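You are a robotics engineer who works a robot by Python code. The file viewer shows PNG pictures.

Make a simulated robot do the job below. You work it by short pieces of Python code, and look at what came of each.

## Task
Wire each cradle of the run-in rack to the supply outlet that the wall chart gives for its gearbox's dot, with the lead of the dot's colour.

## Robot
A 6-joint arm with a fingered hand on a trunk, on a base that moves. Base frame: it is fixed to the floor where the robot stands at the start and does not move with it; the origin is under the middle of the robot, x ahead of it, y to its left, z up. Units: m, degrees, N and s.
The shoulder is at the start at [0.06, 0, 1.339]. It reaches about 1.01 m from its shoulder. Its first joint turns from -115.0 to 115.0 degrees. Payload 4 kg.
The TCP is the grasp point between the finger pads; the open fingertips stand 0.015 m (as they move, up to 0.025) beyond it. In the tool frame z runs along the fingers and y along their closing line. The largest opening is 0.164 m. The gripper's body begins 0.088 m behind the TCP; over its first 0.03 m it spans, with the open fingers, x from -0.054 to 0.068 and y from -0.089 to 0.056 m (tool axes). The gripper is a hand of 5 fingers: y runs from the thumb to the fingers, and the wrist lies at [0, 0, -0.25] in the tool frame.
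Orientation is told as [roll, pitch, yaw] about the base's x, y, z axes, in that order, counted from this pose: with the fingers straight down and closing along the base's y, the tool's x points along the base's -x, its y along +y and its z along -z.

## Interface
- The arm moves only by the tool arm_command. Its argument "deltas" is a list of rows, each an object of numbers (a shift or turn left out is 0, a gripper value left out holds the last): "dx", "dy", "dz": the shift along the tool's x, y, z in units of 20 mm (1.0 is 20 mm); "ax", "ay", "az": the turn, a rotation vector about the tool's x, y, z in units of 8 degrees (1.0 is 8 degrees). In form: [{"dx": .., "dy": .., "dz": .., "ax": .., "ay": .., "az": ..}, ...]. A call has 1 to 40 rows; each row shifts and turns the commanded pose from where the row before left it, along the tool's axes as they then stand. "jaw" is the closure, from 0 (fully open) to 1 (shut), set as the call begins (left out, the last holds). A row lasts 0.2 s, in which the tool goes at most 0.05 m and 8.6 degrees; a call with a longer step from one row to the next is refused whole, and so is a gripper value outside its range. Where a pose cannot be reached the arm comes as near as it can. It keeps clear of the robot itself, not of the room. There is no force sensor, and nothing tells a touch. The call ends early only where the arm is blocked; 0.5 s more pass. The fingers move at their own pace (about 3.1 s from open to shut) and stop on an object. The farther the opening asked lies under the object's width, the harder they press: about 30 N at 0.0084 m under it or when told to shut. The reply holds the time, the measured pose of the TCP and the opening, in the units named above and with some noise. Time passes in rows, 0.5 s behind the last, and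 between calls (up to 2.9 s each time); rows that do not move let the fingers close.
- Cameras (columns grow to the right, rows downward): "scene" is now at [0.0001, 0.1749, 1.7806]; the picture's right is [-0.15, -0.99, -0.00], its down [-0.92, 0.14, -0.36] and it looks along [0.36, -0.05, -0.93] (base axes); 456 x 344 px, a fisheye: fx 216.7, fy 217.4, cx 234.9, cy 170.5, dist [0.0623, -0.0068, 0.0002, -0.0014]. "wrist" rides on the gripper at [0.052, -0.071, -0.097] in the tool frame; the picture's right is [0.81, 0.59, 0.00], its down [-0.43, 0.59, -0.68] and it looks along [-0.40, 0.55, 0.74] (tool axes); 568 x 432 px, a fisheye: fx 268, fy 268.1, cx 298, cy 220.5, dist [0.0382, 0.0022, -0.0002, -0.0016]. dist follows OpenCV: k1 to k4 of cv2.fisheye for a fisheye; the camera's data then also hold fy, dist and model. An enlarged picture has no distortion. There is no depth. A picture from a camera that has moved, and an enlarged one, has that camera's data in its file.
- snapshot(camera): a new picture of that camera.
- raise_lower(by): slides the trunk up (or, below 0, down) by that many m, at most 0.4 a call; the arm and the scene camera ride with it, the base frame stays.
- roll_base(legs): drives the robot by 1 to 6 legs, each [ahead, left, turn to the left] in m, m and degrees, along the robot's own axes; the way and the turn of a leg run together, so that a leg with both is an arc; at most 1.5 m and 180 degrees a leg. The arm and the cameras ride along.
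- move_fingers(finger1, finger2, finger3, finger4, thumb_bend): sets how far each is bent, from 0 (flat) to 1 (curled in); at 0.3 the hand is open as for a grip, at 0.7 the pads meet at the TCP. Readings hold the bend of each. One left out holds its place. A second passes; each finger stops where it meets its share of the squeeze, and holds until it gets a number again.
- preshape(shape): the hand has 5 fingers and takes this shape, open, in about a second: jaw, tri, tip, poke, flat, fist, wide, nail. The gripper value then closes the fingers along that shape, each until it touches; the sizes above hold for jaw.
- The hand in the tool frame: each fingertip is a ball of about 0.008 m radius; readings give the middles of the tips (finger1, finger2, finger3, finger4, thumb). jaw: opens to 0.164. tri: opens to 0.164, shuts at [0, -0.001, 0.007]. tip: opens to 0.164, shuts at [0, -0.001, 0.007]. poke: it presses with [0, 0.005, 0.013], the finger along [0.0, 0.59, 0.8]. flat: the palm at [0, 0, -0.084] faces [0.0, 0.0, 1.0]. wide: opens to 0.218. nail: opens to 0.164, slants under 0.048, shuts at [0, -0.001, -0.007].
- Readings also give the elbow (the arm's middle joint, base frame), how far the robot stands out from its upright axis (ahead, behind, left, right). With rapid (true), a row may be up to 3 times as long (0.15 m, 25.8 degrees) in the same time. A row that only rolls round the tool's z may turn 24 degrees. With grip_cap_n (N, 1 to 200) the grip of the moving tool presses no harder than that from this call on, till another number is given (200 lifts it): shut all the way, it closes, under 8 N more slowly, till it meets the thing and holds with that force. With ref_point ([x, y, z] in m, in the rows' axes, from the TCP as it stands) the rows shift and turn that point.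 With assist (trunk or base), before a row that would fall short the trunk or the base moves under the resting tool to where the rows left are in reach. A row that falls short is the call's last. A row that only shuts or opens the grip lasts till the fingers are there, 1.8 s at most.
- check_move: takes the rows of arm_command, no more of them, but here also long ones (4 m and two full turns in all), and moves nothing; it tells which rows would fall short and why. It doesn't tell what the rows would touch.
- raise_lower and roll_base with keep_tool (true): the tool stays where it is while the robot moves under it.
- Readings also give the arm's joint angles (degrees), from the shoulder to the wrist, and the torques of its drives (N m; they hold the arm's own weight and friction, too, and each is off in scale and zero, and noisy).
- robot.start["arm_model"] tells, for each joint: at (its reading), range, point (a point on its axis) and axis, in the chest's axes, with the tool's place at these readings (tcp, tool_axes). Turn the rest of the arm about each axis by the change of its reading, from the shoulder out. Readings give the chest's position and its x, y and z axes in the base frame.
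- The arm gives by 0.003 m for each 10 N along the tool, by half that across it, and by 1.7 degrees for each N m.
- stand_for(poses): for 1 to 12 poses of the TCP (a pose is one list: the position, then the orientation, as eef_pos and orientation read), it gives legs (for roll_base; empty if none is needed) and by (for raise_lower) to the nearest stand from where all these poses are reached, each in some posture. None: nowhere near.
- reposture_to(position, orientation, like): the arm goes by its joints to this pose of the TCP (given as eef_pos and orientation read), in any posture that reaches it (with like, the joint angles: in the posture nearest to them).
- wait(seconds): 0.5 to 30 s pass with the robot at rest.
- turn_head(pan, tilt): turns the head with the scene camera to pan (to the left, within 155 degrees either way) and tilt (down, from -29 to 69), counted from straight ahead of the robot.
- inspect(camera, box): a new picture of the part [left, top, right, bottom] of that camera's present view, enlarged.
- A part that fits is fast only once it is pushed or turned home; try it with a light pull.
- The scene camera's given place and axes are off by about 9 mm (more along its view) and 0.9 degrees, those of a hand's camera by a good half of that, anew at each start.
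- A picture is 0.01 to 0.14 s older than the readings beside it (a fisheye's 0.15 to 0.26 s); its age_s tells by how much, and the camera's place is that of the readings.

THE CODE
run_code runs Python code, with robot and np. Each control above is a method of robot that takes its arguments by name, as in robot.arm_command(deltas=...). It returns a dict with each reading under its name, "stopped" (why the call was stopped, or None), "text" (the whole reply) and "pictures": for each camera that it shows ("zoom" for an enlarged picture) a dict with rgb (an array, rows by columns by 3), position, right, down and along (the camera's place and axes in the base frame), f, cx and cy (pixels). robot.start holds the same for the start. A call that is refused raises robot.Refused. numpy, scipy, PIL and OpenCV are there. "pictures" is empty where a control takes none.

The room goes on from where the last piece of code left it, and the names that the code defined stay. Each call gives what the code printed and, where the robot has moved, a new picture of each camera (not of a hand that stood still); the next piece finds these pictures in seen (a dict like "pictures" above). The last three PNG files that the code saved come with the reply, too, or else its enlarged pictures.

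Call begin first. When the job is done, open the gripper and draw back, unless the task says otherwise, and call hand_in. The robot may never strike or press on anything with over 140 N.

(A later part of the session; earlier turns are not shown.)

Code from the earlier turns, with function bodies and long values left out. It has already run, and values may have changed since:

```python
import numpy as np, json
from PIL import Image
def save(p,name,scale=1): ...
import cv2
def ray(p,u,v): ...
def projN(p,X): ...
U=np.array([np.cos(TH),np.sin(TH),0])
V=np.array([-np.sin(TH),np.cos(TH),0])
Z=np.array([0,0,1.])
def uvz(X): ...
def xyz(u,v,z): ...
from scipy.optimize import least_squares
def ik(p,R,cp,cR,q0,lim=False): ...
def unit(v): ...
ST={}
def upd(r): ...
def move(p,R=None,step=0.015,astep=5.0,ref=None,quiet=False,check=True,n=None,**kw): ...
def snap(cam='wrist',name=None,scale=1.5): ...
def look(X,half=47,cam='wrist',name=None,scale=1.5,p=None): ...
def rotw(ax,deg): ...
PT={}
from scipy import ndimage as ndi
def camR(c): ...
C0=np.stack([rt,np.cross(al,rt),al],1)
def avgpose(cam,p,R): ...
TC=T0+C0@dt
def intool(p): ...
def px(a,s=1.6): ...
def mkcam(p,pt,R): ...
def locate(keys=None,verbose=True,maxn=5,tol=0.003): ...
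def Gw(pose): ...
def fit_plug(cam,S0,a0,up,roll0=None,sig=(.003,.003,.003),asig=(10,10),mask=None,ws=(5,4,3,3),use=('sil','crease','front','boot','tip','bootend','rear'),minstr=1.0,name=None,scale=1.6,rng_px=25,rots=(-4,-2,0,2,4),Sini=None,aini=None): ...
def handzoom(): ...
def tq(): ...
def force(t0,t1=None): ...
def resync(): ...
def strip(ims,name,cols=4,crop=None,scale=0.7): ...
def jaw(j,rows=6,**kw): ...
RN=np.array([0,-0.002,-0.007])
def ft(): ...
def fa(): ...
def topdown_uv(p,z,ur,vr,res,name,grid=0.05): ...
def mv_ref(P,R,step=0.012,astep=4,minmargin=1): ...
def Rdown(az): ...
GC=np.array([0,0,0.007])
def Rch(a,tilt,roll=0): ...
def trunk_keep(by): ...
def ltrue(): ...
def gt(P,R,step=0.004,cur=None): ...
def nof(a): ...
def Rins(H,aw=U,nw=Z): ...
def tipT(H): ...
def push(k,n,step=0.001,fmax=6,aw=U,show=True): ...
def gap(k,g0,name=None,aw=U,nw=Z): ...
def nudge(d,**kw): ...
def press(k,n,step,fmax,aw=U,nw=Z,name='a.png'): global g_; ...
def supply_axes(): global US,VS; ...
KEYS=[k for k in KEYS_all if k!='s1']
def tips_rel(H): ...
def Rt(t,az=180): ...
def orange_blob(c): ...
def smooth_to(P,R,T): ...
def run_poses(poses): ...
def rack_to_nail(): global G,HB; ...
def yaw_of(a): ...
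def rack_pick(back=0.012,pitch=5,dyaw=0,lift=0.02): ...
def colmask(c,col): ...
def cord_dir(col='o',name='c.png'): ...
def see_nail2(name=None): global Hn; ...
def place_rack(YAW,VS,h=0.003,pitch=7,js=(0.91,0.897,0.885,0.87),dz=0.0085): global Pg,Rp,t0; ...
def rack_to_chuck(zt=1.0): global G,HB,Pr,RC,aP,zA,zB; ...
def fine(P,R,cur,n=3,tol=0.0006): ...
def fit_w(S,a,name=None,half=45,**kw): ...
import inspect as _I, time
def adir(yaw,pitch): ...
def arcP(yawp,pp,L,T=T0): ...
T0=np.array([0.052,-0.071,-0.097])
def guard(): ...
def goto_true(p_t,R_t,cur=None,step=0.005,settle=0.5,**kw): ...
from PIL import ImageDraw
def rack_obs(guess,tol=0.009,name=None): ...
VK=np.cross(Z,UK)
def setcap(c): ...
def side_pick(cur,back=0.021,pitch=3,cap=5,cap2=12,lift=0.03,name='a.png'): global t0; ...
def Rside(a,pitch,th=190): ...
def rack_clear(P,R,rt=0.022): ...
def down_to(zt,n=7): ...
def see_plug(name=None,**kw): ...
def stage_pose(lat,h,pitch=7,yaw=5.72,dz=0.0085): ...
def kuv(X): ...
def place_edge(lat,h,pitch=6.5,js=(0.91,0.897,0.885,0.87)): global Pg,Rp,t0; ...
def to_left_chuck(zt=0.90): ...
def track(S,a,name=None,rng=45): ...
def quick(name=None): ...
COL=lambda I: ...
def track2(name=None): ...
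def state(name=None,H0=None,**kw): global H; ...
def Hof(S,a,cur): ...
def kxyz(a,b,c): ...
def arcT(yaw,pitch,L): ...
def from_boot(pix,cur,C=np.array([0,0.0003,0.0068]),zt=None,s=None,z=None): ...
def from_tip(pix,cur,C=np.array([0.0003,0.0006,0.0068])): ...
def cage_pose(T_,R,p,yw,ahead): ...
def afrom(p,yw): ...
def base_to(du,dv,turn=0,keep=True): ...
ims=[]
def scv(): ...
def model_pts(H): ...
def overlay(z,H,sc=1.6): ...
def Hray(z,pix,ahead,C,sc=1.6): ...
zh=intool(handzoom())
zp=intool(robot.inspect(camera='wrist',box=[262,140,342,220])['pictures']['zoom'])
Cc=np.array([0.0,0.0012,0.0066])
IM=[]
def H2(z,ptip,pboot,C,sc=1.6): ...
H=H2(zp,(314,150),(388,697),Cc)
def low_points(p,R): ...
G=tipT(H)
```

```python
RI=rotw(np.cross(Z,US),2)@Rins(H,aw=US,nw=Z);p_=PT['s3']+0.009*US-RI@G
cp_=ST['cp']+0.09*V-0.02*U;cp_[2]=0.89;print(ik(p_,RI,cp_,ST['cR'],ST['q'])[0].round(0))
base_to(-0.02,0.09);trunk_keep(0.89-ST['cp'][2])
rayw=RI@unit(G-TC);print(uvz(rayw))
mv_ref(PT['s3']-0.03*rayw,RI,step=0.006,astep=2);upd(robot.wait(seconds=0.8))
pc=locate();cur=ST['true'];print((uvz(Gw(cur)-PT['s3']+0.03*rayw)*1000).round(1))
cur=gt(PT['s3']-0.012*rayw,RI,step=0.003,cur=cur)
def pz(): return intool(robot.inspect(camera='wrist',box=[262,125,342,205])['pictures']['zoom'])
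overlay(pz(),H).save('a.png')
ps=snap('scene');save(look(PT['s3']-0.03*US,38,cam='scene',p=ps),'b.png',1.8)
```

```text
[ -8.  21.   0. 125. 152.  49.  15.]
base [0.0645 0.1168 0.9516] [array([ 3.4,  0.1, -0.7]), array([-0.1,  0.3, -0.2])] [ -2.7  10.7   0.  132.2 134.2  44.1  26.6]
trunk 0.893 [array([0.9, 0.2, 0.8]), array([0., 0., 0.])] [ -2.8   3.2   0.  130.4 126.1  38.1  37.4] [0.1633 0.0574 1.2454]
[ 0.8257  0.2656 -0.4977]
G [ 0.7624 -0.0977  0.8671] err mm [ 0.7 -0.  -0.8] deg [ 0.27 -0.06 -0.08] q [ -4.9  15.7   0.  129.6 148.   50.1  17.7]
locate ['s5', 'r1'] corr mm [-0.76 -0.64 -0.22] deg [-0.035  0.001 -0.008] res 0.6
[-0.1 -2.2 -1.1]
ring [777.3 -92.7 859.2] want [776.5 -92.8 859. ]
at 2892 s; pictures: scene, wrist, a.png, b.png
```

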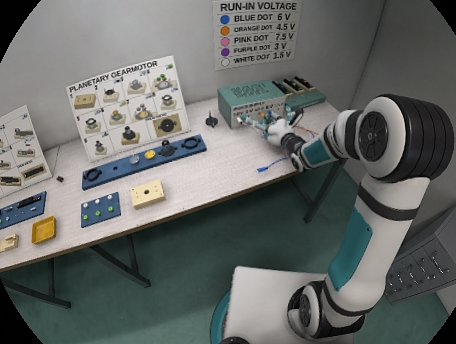

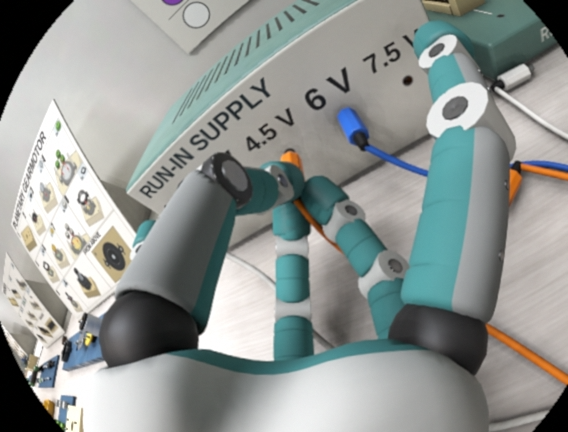

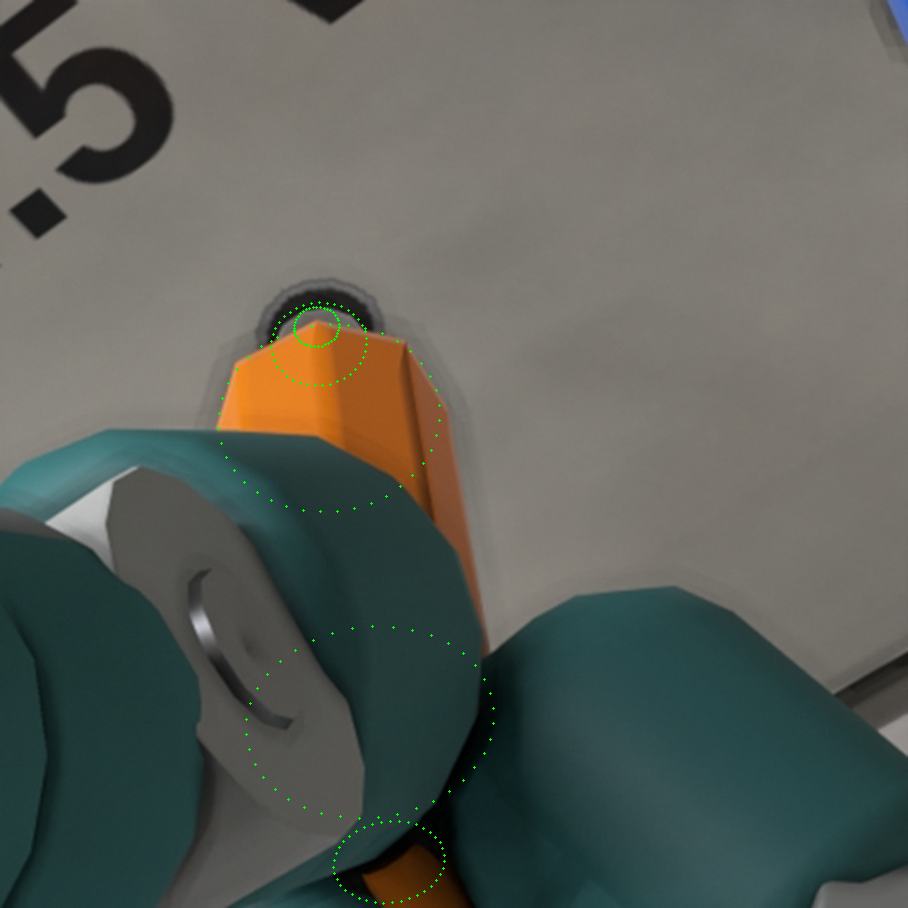

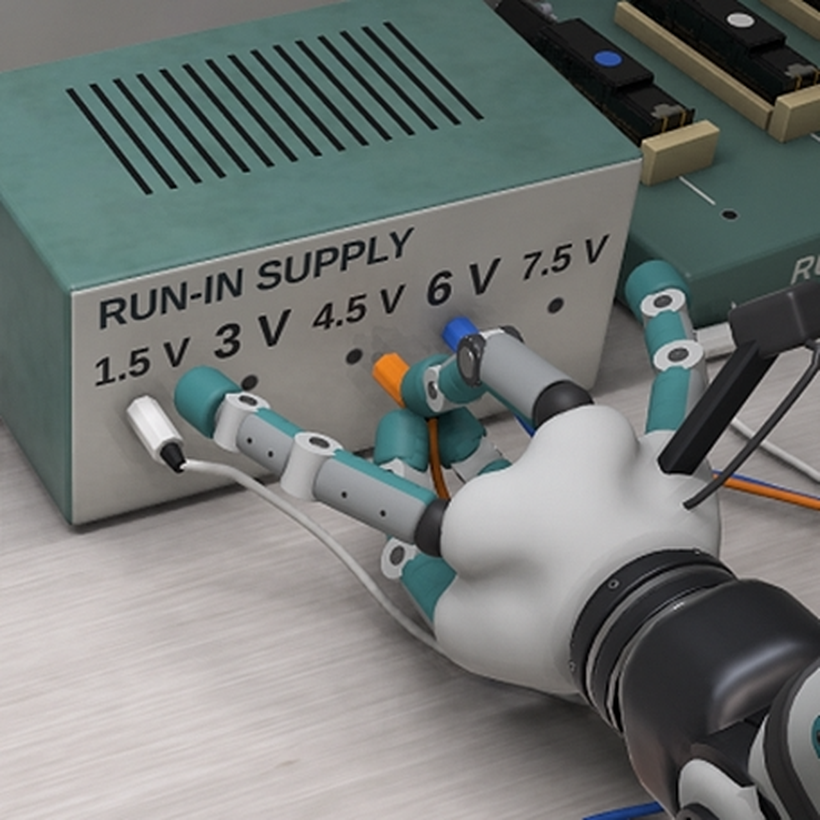

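```python
def pinzoom(): return robot.inspect(camera='wrist',box=[255,120,335,200])['pictures']['zoom']
cur=fine(PT['s3']-0.005*rayw,RI,cur,n=2,tol=0.0005);t0=tq();z1=pinzoom()
cur=fine(PT['s3']-0.0012*rayw,RI,cur,n=2,tol=0.0005);print(force(t0).round(1));z2=pinzoom()
strip([z1,z2],'b.png',cols=2,scale=1.2)
cur=push('s3',6,step=0.001,fmax=4,aw=US)
```

```text
ring [781.6 -91.1 855.5] want [782.3 -90.9 855.5]
ring [782.8 -90.8 854.5] want [782.3 -90.9 855.5]
ring [784.7 -90.2 854.3] want [785.4 -89.9 853.6]
ring [785.3 -89.5 854.1] want [785.4 -89.9 853.6]
[ 0.4 -0.1 -0.1]
tip-socket [-0.4 -0.1  0.7] F [-0.3  0.1  0.2] op 0.0034
tip-socket [ 1.5 -0.1  0. ] F [-0.3 -0.1  0.2] op 0.0034
tip-socket [ 2.3 -0.1  0.6] F [-2.3  0.2  0.6] op 0.0034
tip-socket [ 2.5 -0.   0.6] F [-1.7 -0.2  0.3] op 0.0034
tip-socket [ 3.7 -0.1  0.2] F [-2.6 -0.1  0.5] op 0.0034
tip-socket [ 4.1 -0.1  0.1] F [-3.8 -0.4  0. ] op 0.0038
at 2899 s; pictures: scene, wrist, b.png, a.png
```

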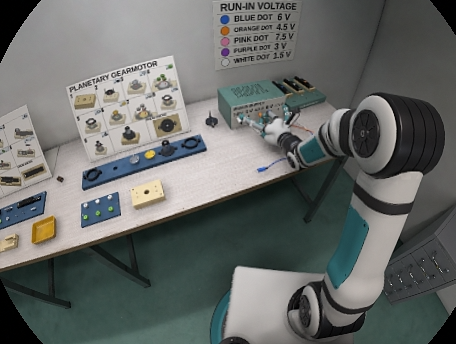

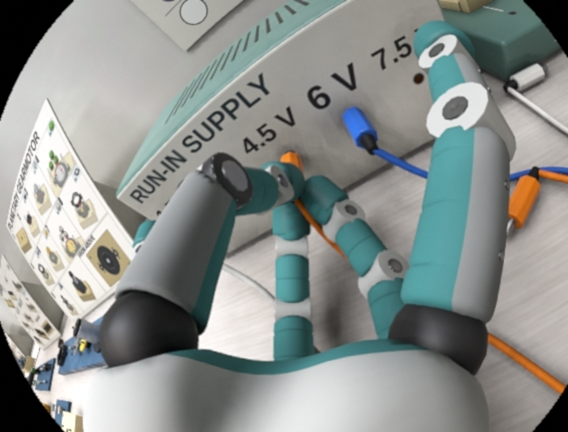

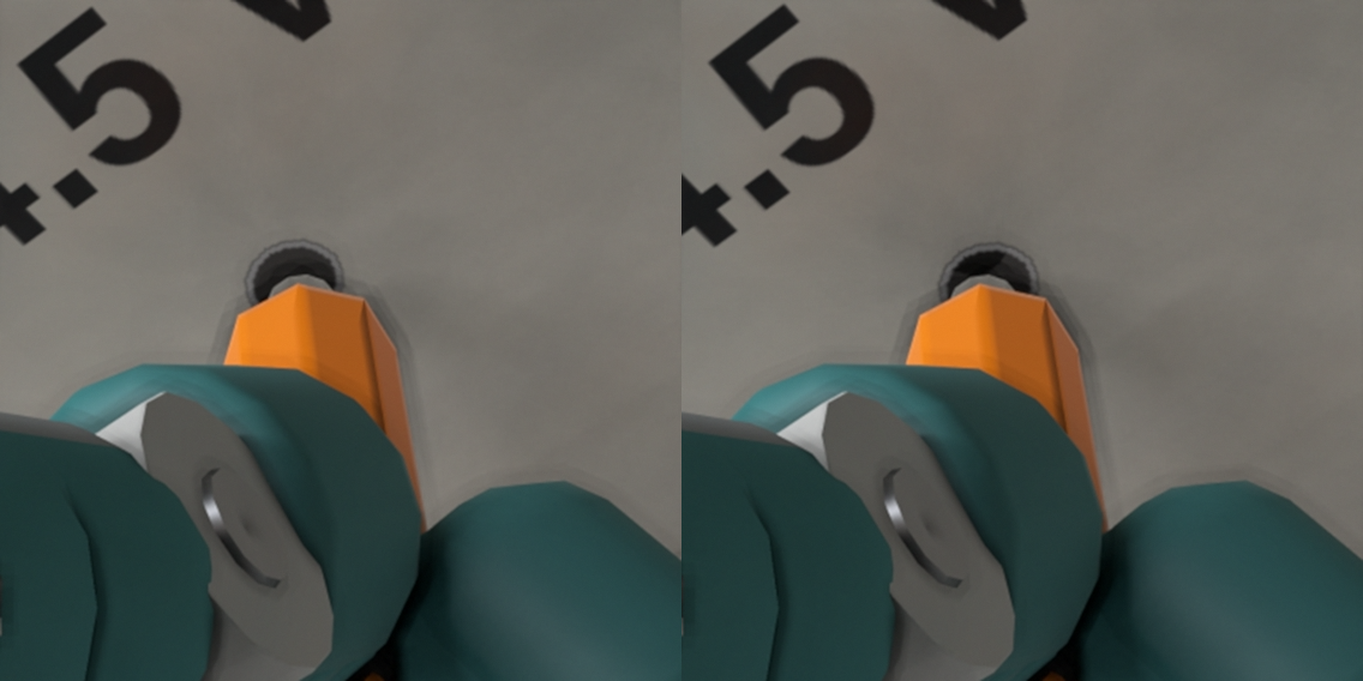

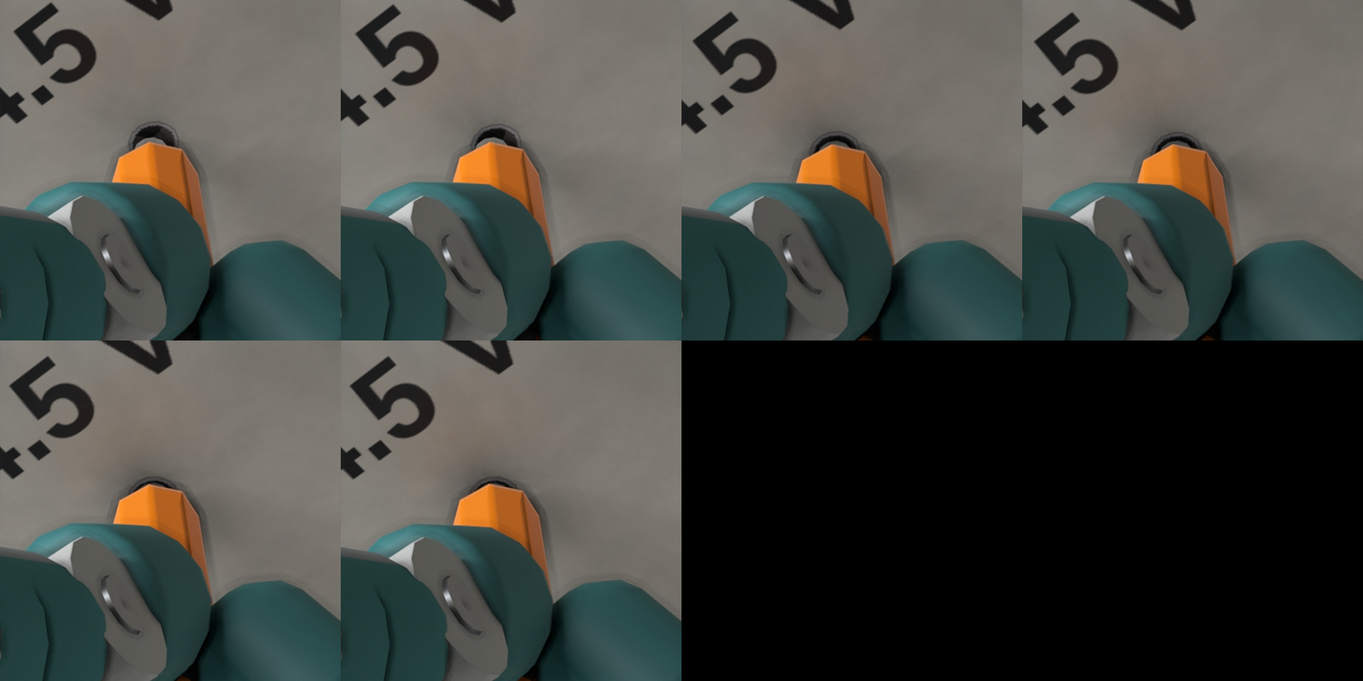

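```python
g_=gap('s3',0.0055,name='b.png',aw=US)
press('s3',9,0.001,12,aw=US)
```

```text
gap 4.78 [-4.8 -0.1 -0.1] [ 0.9992 -0.0373 -0.015 ] 16.2 30
hand [ 4.7 -0.3  0.4] F [-4.5  0.   0. ] 0.0038 gap 4.25 [-4.2 -0.1 -0.1] [ 0.9993 -0.035  -0.0149] 16.4 30
hand [ 4.7 -0.4  0.4] F [-5.2  0.1 -0. ] 0.0038 gap 4.05 [-4.1 -0.1 -0.1] [ 0.9995 -0.0298  0.0079] 15.9 29
hand [ 5.4 -0.7  0.7] F [-6.9  0.1  0.2] 0.0035 gap 3.28 [-3.3 -0.1 -0.1] [ 0.9997 -0.0211  0.013 ] 16.3 31
hand [ 5.5 -0.3  1.2] F [-8.1 -0.1  0. ] 0.0036 gap 2.98 [-3.   0.2  0.1] [ 0.9993 -0.0355 -0.0091] 16.3 30
hand [ 5.7 -0.2  1. ] F [-9.5  0.1  0.2] 0.0036 gap 3.06 [-3.1  0.1  0.1] [ 0.9995 -0.0282 -0.0144] 16.1 30
hand [ 5.8 -0.3  0.9] F [-10.9   0.4   0. ] 0.0037 gap 2.81 [-2.8  0.2  0.1] [ 0.9995 -0.0325 -0.0015] 17.4 32
hand [ 6.3 -0.5  1.2] F [-12.7  -0.    0.4] 0.004 gap 2.44 [-2.4  0.1  0.1] [ 0.9996 -0.0274  0.0021] 15.9 28
[[99, -32, 0], [7, 6, 7], [-7, 6, 6], [-98, -32, 0], [0, -7, 4]]
at 2902 s; pictures: scene, wrist, b.png, a.png
```

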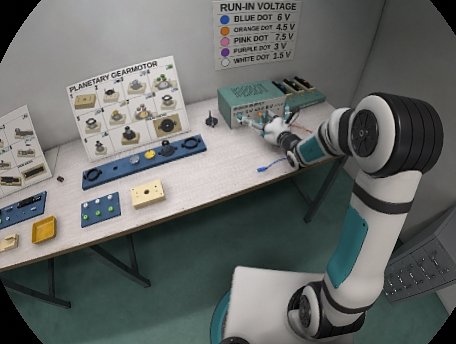

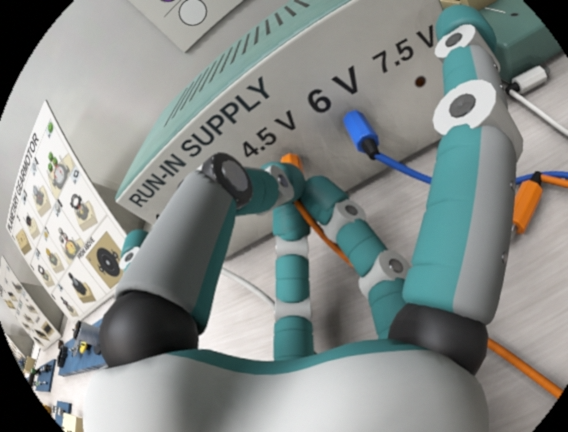

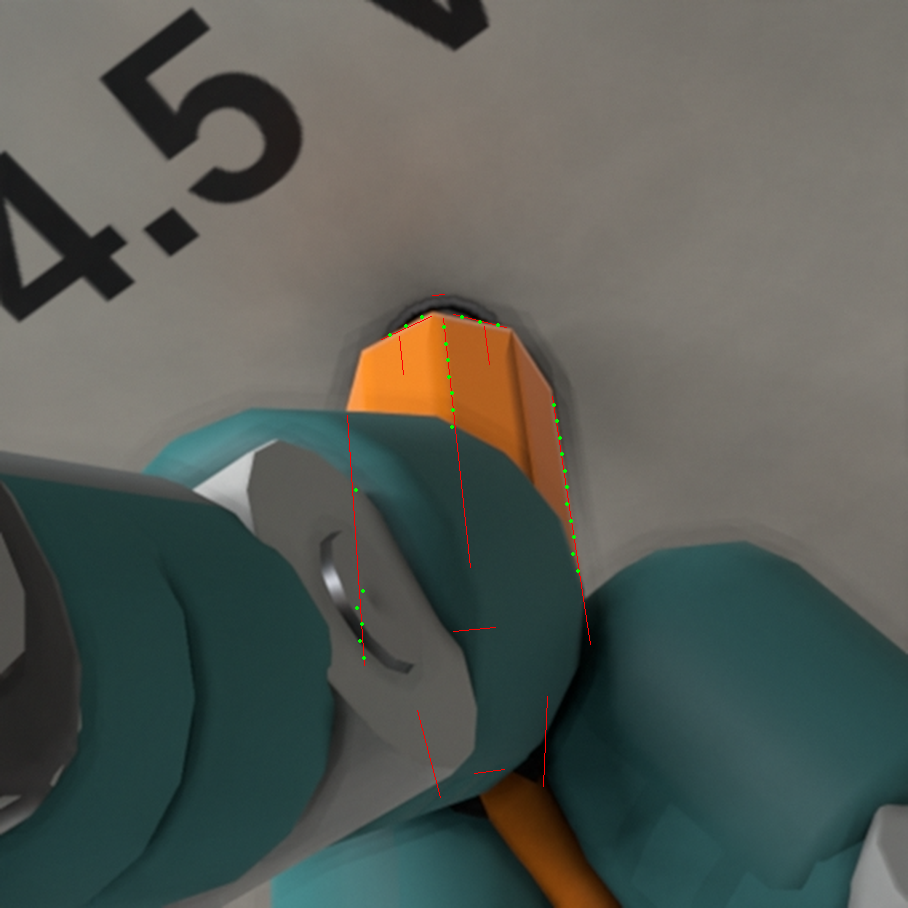

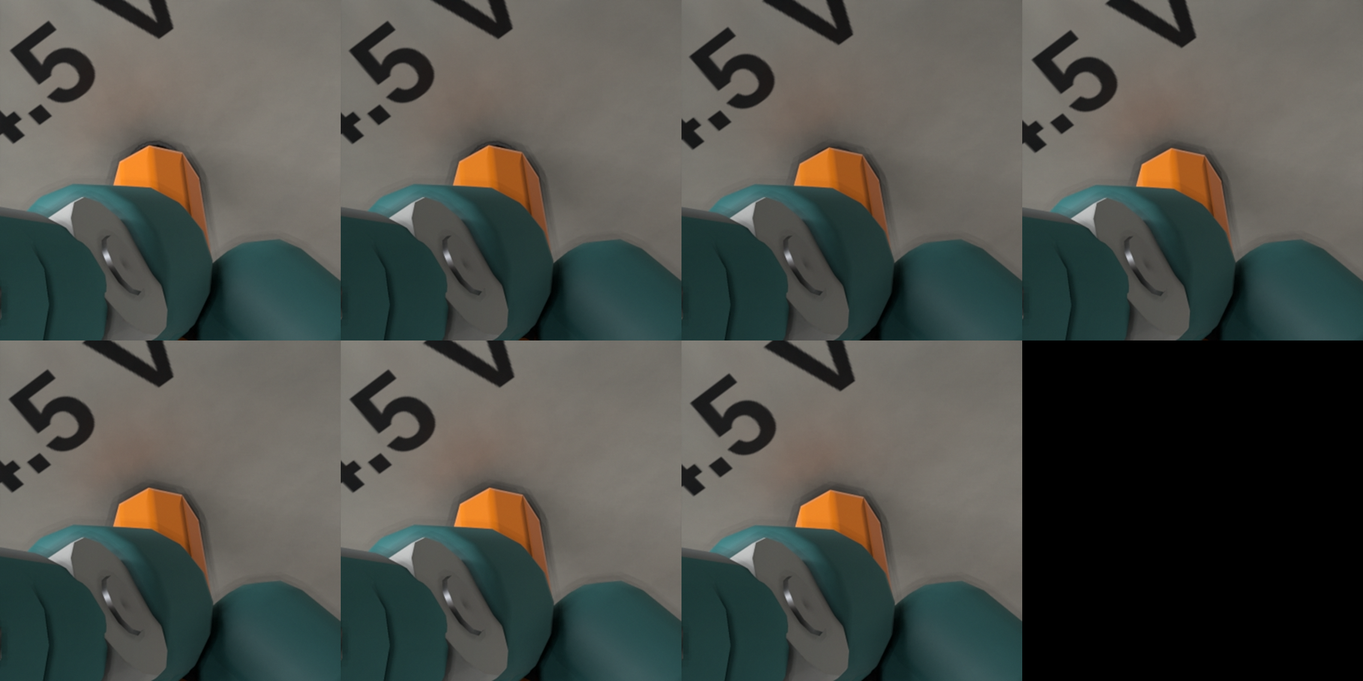

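```python
nudge(-0.001*Z);nudge(-0.0008*Z);cur=ltrue();print((uvz(Gw(cur)-PT['s3'])*1000).round(1),force(t0).round(1));g_=gap('s3',g_,aw=US)
press('s3',7,0.0008,15.0,aw=US)
pc=locate()
```

```text
[ 7.3 -0.7 -0.1] [-11.9   0.4   1.6]
gap 2.05 [-2.1 -0.1 -0.1] [ 1.     -0.0093 -0.0011] 15.0 28
hand [ 7.5 -0.7 -0.1] F [-11.6   0.4   1.7] 0.0045 gap 2.03 [-2.  -0.1 -0.1] [ 0.9999 -0.0084  0.0094] 15.8 30
hand [ 9.7 -1.1 -0.7] F [-11.8   0.8   1.6] 0.0045 gap 0.40 [-0.4 -0.5 -0.2] [0.9996 0.0141 0.0226] 13.3 34
[[90, -29, 6], [7, 6, 6], [-7, 6, 6], [-90, -28, 5], [0, -7, 4]]
locate ['s5'] corr mm [-1.39 -2.44 -0.91] deg [ 0.011  0.001 -0.027] res 0.7
at 2904 s; pictures: scene, wrist, a.png
```

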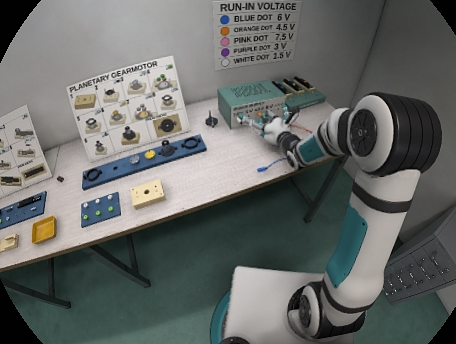

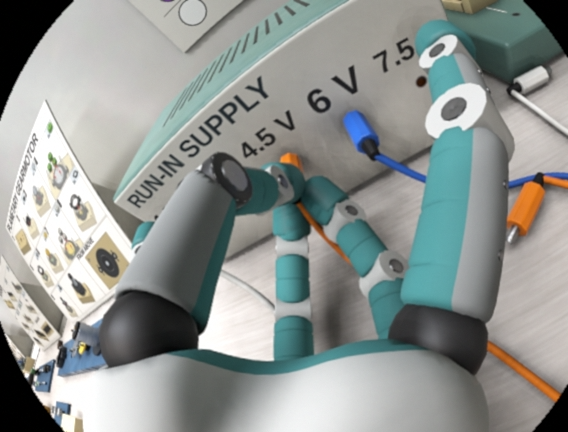

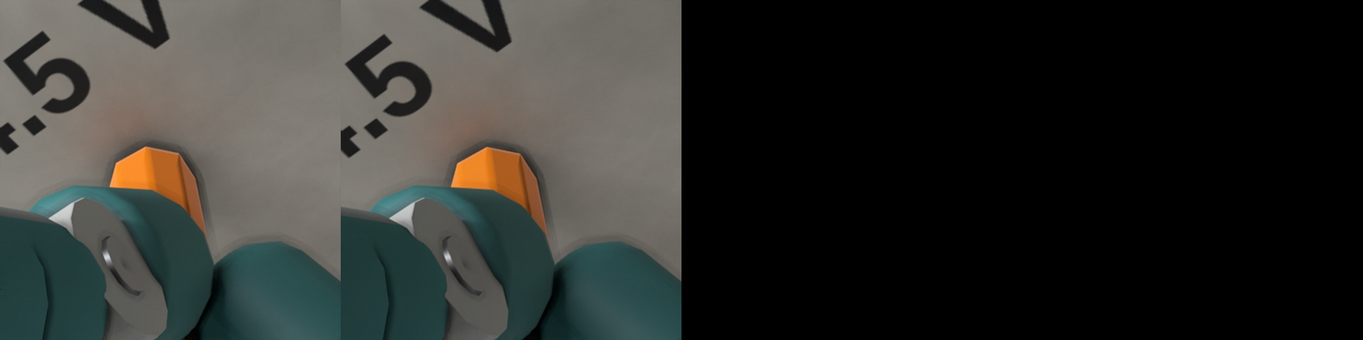

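```python
def campose(z):
    Rc=camR(z)@C0.T;return z['position']-Rc@T0,Rc
def rectf(z,O,e1,e2,r1,r2,res=0.0001):
    a=np.arange(r1[0],r1[1],res);b=np.arange(r2[1],r2[0],-res)
    X=O+a[None,:,None]*e1+b[:,None,None]*e2;uv=projN(z,X).astype(np.float32)
    return cv2.remap(np.asarray(z['rgb']).astype(np.float32).mean(2),uv[...,0],uv[...,1],cv2.INTER_LINEAR,borderValue=np.nan)
ER=np.cross(US,Z)  # to the right along the supply's face
zr=mkcam(z1,*campose(z1));A_=rectf(zr,PT['s3'],ER,Z,(-0.02,0.02),(-0.01,0.03))
g_1=ndi.gaussian_filter(np.nan_to_num(A_,nan=120),0.8);cx_,cy_=200,300;pts_=[]
for t_ in np.radians(np.arange(-20,105,4)):
    rr=np.arange(22,48,0.25);pr=ndi.map_coordinates(g_1,[cy_-rr*np.sin(t_+0.3),cx_+rr*np.cos(t_+0.3)],order=1);i_=np.argmax(np.gradient(pr));pts_.append((cx_+rr[i_]*np.cos(t_+0.3),cy_-rr[i_]*np.sin(t_+0.3)))
pts_=np.array(pts_)
im_=Image.fromarray(np.nan_to_num(A_).astype(np.uint8)).convert('RGB').resize((1200,1200),Image.LANCZOS);d_=ImageDraw.Draw(im_)
for x_,y_ in pts_: d_.ellipse([3*x_,3*y_,3*x_+3,3*y_+3],fill=(0,255,0))
d_.ellipse([597,897,603,903],fill=(255,0,0));im_.save('a.png')
```

```text
at 2904 s; pictures: a.png
```

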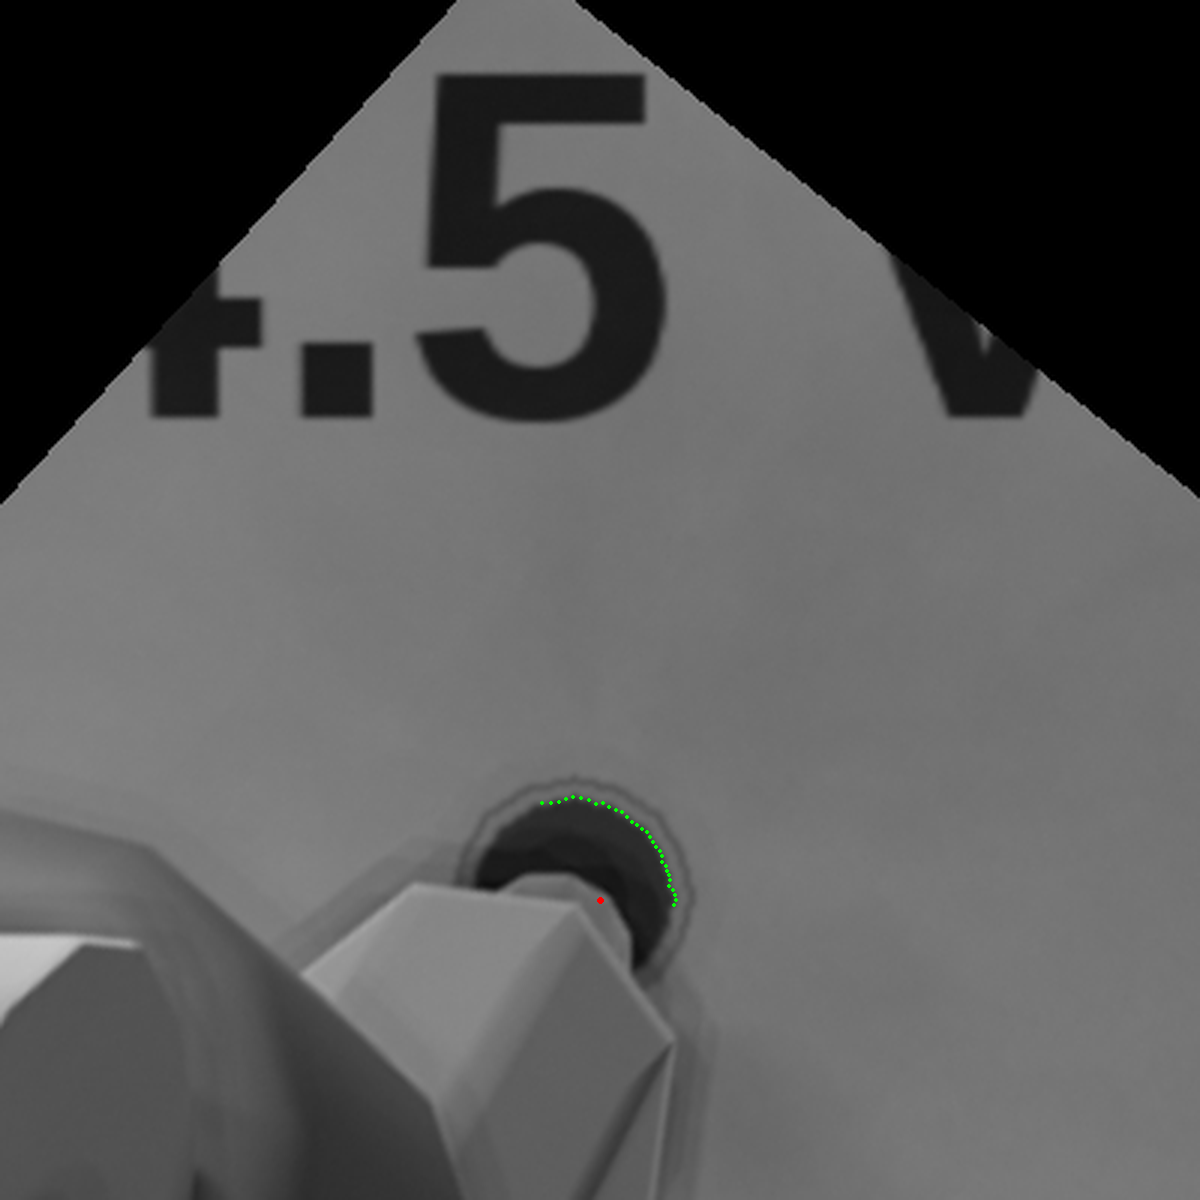

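```python
LM={'s3':dict(T=A_[18:148,132:228].copy(),at=(132-192.0,18-299.0),e1=ER,e2=Z,r1=(-0.02,0.02),r2=(-0.01,0.03))}
def lm_pose(k,z=None):
    L=LM[k];z=pinzoom() if z is None else z;p,R=avgpose(z,ST['p'],ST['R'])
    B=rectf(mkcam(z,p,R),PT[k],L['e1'],L['e2'],L['r1'],L['r2']);B=np.nan_to_num(B,nan=np.nanmedian(B))
    m=cv2.matchTemplate(B,L['T'],cv2.TM_CCOEFF_NORMED);y,x=np.unravel_index(m.argmax(),m.shape)
    hx=x-L['at'][0]+L['r1'][0]/0.0001;hy=L['r2'][1]/0.0001-(y-L['at'][1])
    return (p-0.0001*(hx*L['e1']+hy*L['e2']),R),m.max(),(hx/10,hy/10)
def gap2(k,g0,aw,nw,name=None):
    z=robot.inspect(camera='wrist',box=[250,112,346,208])['pictures']['zoom'];pose,sc,off=lm_pose(k,z);z=mkcam(z,*pose)
    F=fit_plug(z,PT[k]-g0*aw,aw,nw,None,name=name,sig=(.002,.00015,.00015),asig=(2,2),rng_px=20,use=('sil','crease','front'))
    d=F['S']-PT[k];print('gap %.2f'%(-d@aw*1000),(uvz(d)*1000).round(1),'hand',(uvz(Gw(pose)-PT[k])*1000).round(1),'lm %.2f'%sc,np.round(off,1),F['score'],F['n']);return -d@aw
def press2(k,n,step,fmax,aw,nw):
    global g_
    ims=[]
    for i in range(n):
        nudge(step*aw);F_=force(t0);print('F',F_.round(1),ST['r']['opening'],end=' ');g_=gap2(k,g_,aw,nw);ims.append(pinzoom())
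        if -(F_@uvz(aw))>fmax or g_<0.00015: break
    strip(ims,'a.png',cols=4,scale=0.6)
g_=gap2('s3',0.0017,US,Z,'b.png');print(force(t0).round(1))
press2('s3',6,0.0008,15.0,US,Z)
```

```text
gap 2.74 [-2.7 -0.1 -0.1] hand [ 11.  -12.6  -1.7] lm 0.00 [-14.    1.9] 6.2 22
[-11.8   0.8   1.6]
F [-11.7   0.6   1.7] 0.0045 gap 3.82 [-3.8  0.  -0. ] hand [ 11.3 -14.   -2.4] lm 0.00 [-14.    1.9] 4.6 11
F [-13.6   1.2   1.9] 0.0045 gap 5.06 [-5.1  0.1  0. ] hand [ 11.5 -14.   -2.5] lm 0.00 [-14.    1.9] 4.9 8
F [-12.3   0.5   1.2] 0.0046 gap 4.00 [-4.  0. -0.] hand [ 11.6 -13.7  -2.6] lm 0.00 [-14.    1.9] 4.8 10
F [-17.    0.9   2.1] 0.0046 gap 6.58 [-6.6  0.  -0.1] hand [ 11.7 -13.7  -2.6] lm 0.00 [-14.    1.9] 4.7 11
at 2906 s; pictures: scene, wrist, b.png, a.png
```

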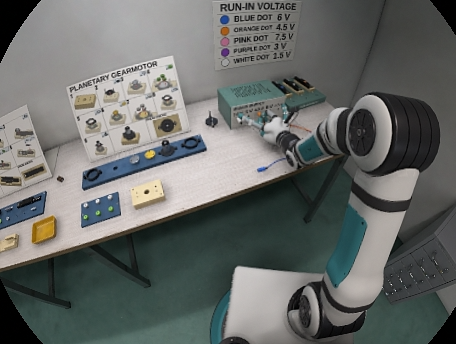

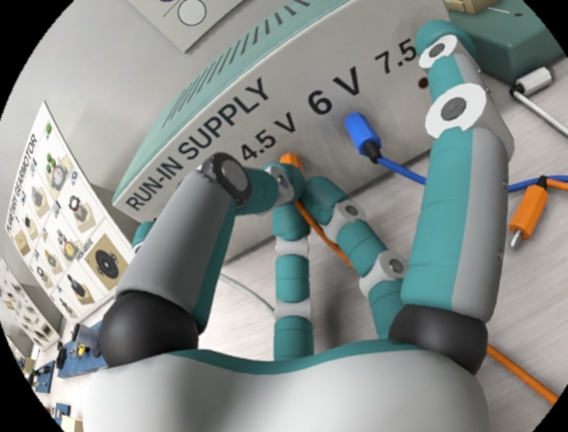

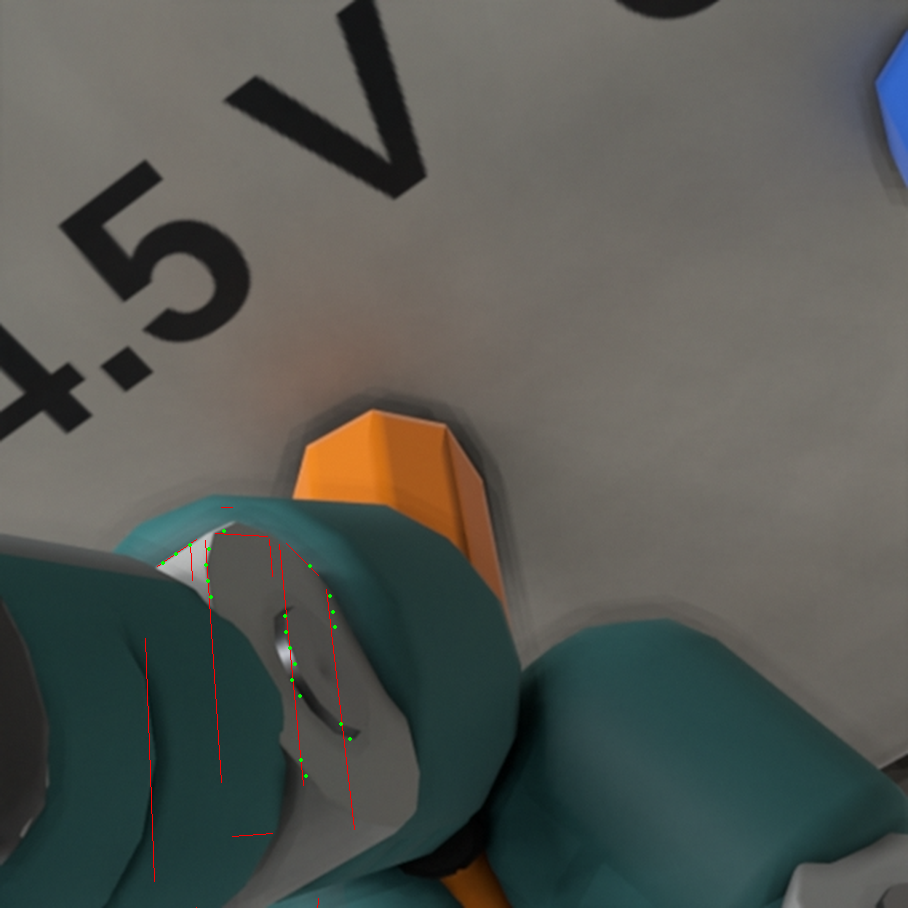

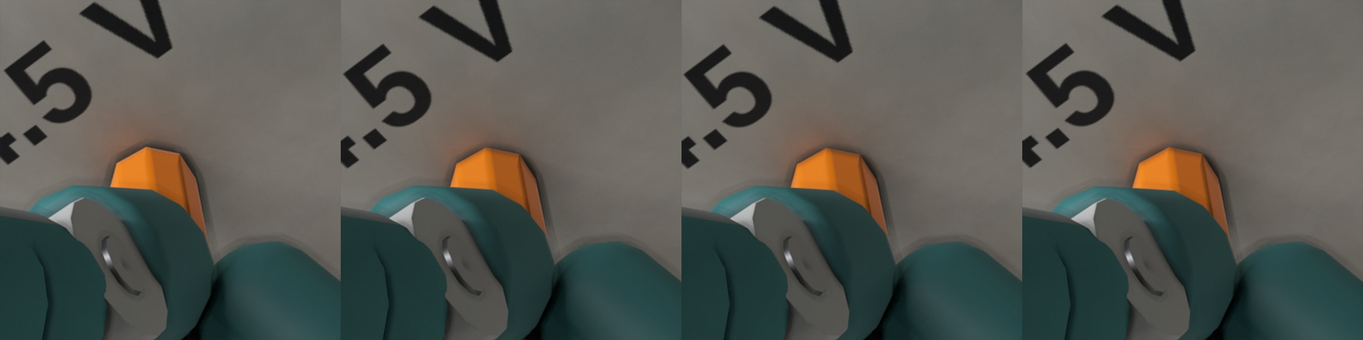

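```python
nudge(-0.002*US);print(force(t0).round(1))
LM['s3']['T']=np.nan_to_num(LM['s3']['T'],nan=float(np.nanmedian(A_))).astype(np.float32)
g_=gap2('s3',0.0005,US,Z,'b.png');g_=gap2('s3',0.0005,US,Z)
for i_ in range(10):
    if force(t0)[0]>-2.0: break
    nudge(-0.0012*US);print(force(t0).round(1),end=' ')
g_=gap2('s3',0.0005,US,Z);print(fa())
```

```text
[-8.9  0.4  0.4]
gap -0.96 [1.  0.1 0.1] hand [11.7  0.  -0.4] lm 1.00 [-0.3 -0.4] 15.3 29
gap -0.91 [0.9 0.1 0.1] hand [11.7  0.  -0.4] lm 1.00 [-0.3 -0.4] 15.3 28
[-5.2  1.   0.2] [-3.4  0.7  0.2] [-1.6  0.1  0.2] gap -0.82 [0.8 0.  0. ] hand [11.2 -0.  -0.8] lm 0.99 [-0.5  0.3] 14.1 27
[[90, -29, 6], [7, 6, 6], [-7, 6, 6], [-90, -28, 5], [0, -7, 3]]
at 2907 s; pictures: scene, wrist, b.png
```

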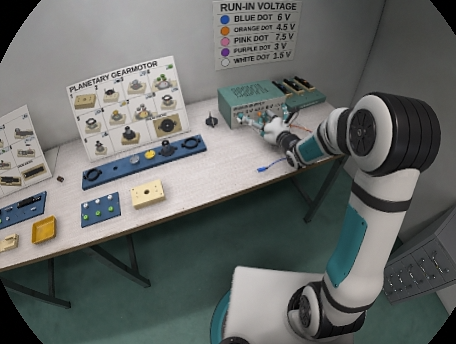

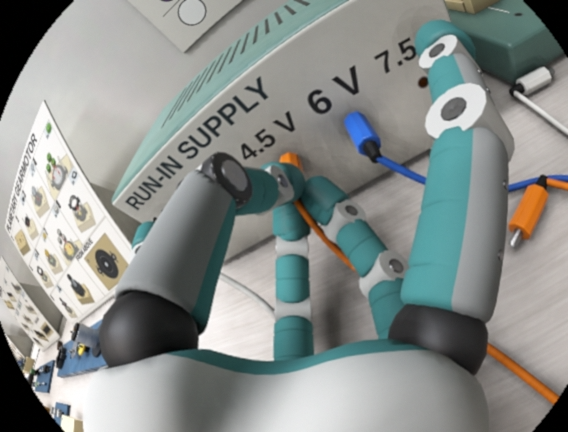

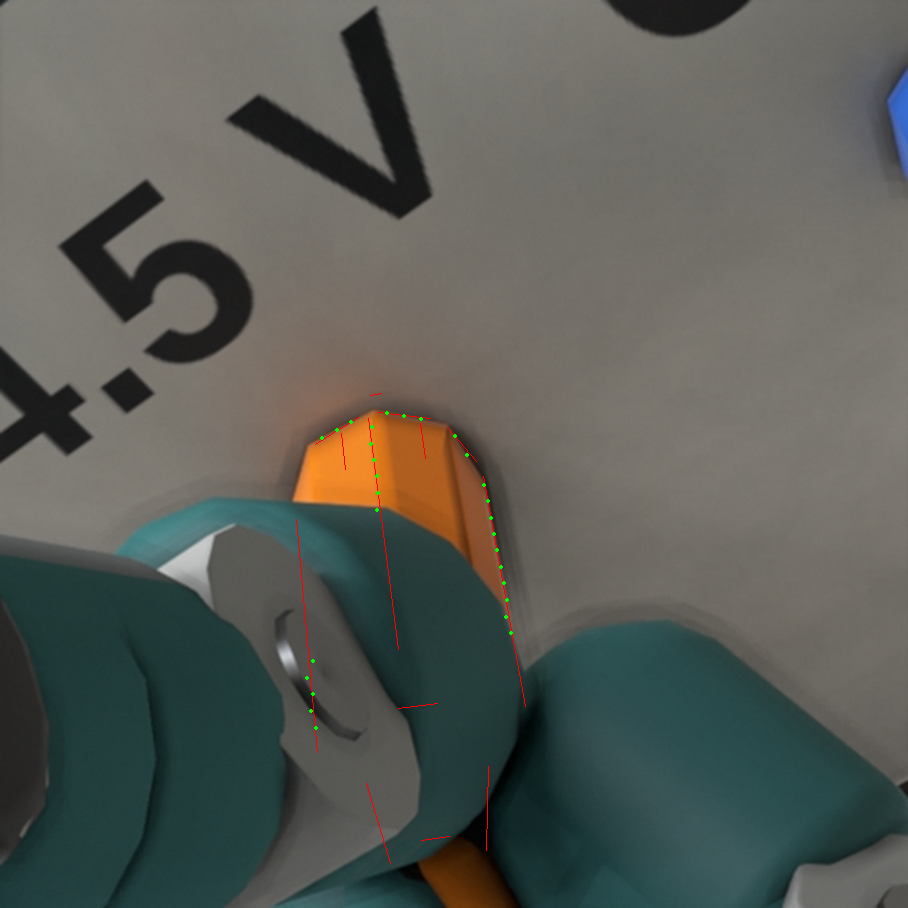

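```python
for i_ in range(5):
    nudge(-0.001*US);F_=force(t0);print(F_.round(1),end=' ')
    if F_[0]>1.8: break
g_=gap2('s3',0.0,US,Z)
jaw(0.75,8,grip_cap_n=200);resync();G=GC.copy()
move(ST['cp_']-0.015*US+0.003*Z,step=0.003,quiet=True);move(ST['cp_']-0.025*US+0.03*Z,step=0.006,quiet=True)
mv_ref(xyz(0.70,-0.09,0.92),Rch(rotw(Z,0)@U,30),step=0.008,astep=2);upd(robot.wait(seconds=0.7))
KEYS[:]=[k_ for k_ in KEYS if k_!='s3'];pc=locate()
z_=mkcam(look(PT['s3']-0.015*US,45,p=pc),*pc['tool']);F_=fit_plug(z_,PT['s3'],US,Z,None,name='a.png',sig=(.002,.0002,.0002),asig=(2,2),rng_px=20,use=('sil','crease','front','boot','rear','bootend'));print((uvz(F_['S']-PT['s3'])*1000).round(2),uvz(F_['a']),F_['score'])
save(robot.inspect(camera='scene',box=[200,70,350,200])['pictures']['zoom'],'b.png',1.7);print(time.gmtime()[3:5])
```

```text
[ 1.5  0.6 -2. ] [ 3.9  0.4 -2.5] gap -0.98 [1.  0.2 0.1] hand [10.9  0.2 -0.1] lm 1.00 [0.1 0.2] 17.5 30
G [ 0.7002 -0.0897  0.9191] err mm [ 0.2  0.3 -0.9] deg [-0.15  0.16 -0.2 ] q [ -5.7   1.5   0.  122.7  94.2  21.8  72.1]
locate ['s5'] corr mm [-0.11  0.08 -0.11] deg [ 0.003  0.001 -0.   ] res 0.0
[0.49 0.2  0.08] [ 0.9999 -0.0121 -0.0006] 47.1
(7, 41)
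at 2918 s; pictures: scene, wrist, a.png, b.png
```

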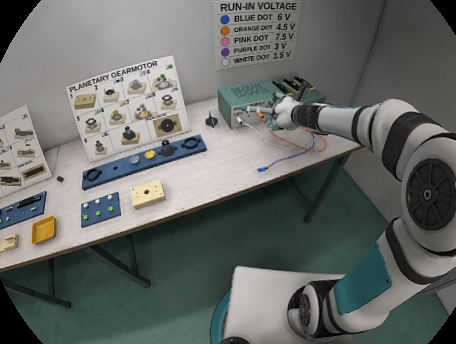

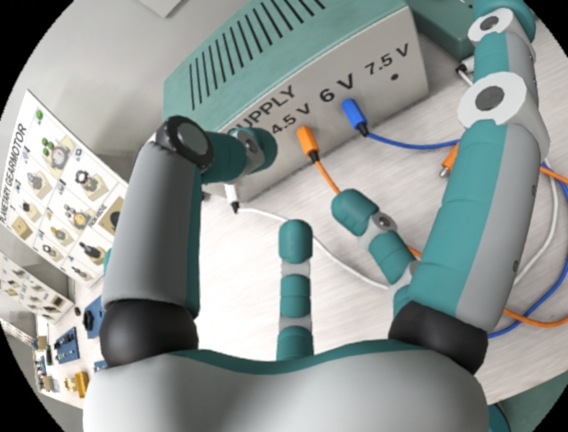

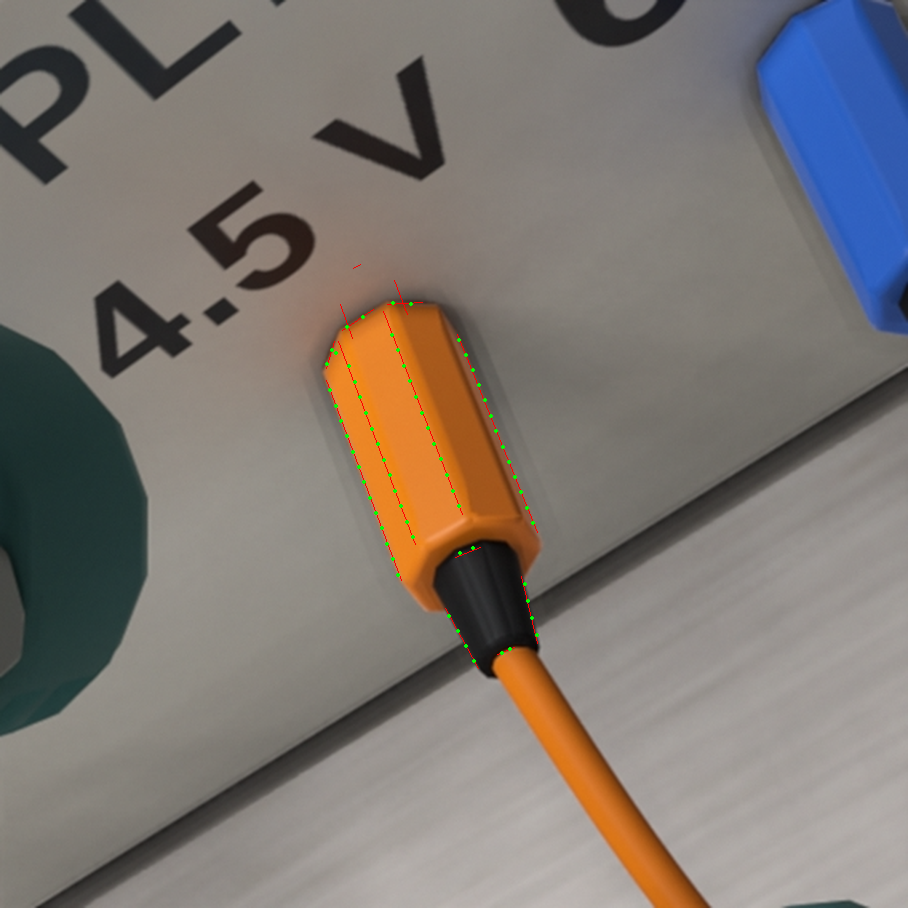

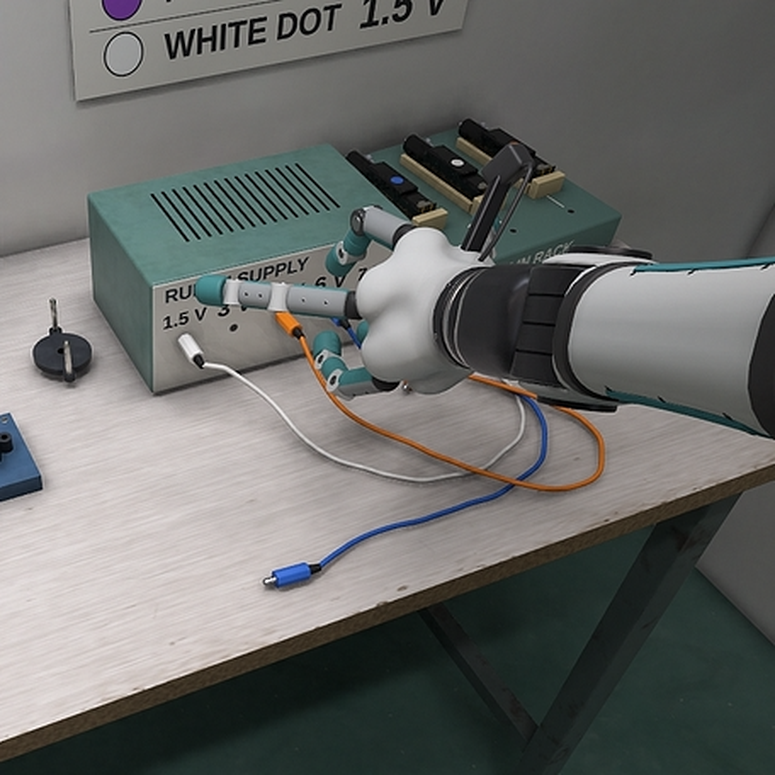

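```python
mv_ref(xyz(0.66,-0.11,1.0),Rch(rotw(Z,10)@U,50),step=0.012,astep=3)
trunk_keep(1.12-ST['cp'][2])
mv_ref(xyz(0.64,-0.13,1.02),rotw(VK,-20)@Rdown(-35),step=0.012,astep=4)
mv_ref(xyz(0.62,-0.16,1.02),Rdown(10),step=0.012,astep=5)
c_=uvz(ST['cp']);base_to(0.122-c_[0],-0.23-c_[1],keep=False)
upd(robot.turn_head(pan=25,tilt=52));print(uvz(ST['p']),ST['q'])
upd(robot.preshape(shape='nail'));jaw(0.85,14,grip_cap_n=200);G=RN.copy();HB=[240,140,360,260]
zs=robot.inspect(camera='scene',box=[185,100,365,245])['pictures']['zoom']
topdown_uv(zs,0.804,(0.48,0.90),(-0.54,0.08),0.0006,'a.png')
```

```text
G [ 0.6611 -0.1095  0.9986] err mm [ 1.1  0.6 -1.4] deg [-0.12 -0.08 -0.3 ] q [ -1.1   0.3   0.  102.1  32.8  49.7 124.6]
trunk 1.118 [array([ 1.7,  0.5, -1.9]), array([-0.1, -0.1, -0.3])] [ -1.1  14.6   0.  119.6  63.8  27.4  86.3] [0.2235 0.0232 1.4496]
G [ 0.6405 -0.1297  1.0213] err mm [0.6 0.3 1.3] deg [-0.12  0.22  0.4 ] q [ -4.2  15.2   0.  107.3  15.9  41.8  87.1]
G [ 0.6182 -0.1598  1.0207] err mm [-1.8  0.2  0.7] deg [0.12 0.08 0.1 ] q [-5.3 24.4  0.  91.9  0.  63.7 53.9]
base [ 0.1199 -0.2283  1.117 ] [array([ -61.9, -343. ,   -0.6]), array([0.1, 0.2, 0.1])] [-5.3 24.6  0.  91.8  0.  63.8 54. ]
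[ 0.6766 -0.5037  1.0267] [-5.3 24.5  0.  91.8  0.  63.7 54. ]
at 2941 s; pictures: scene, wrist, a.png
```

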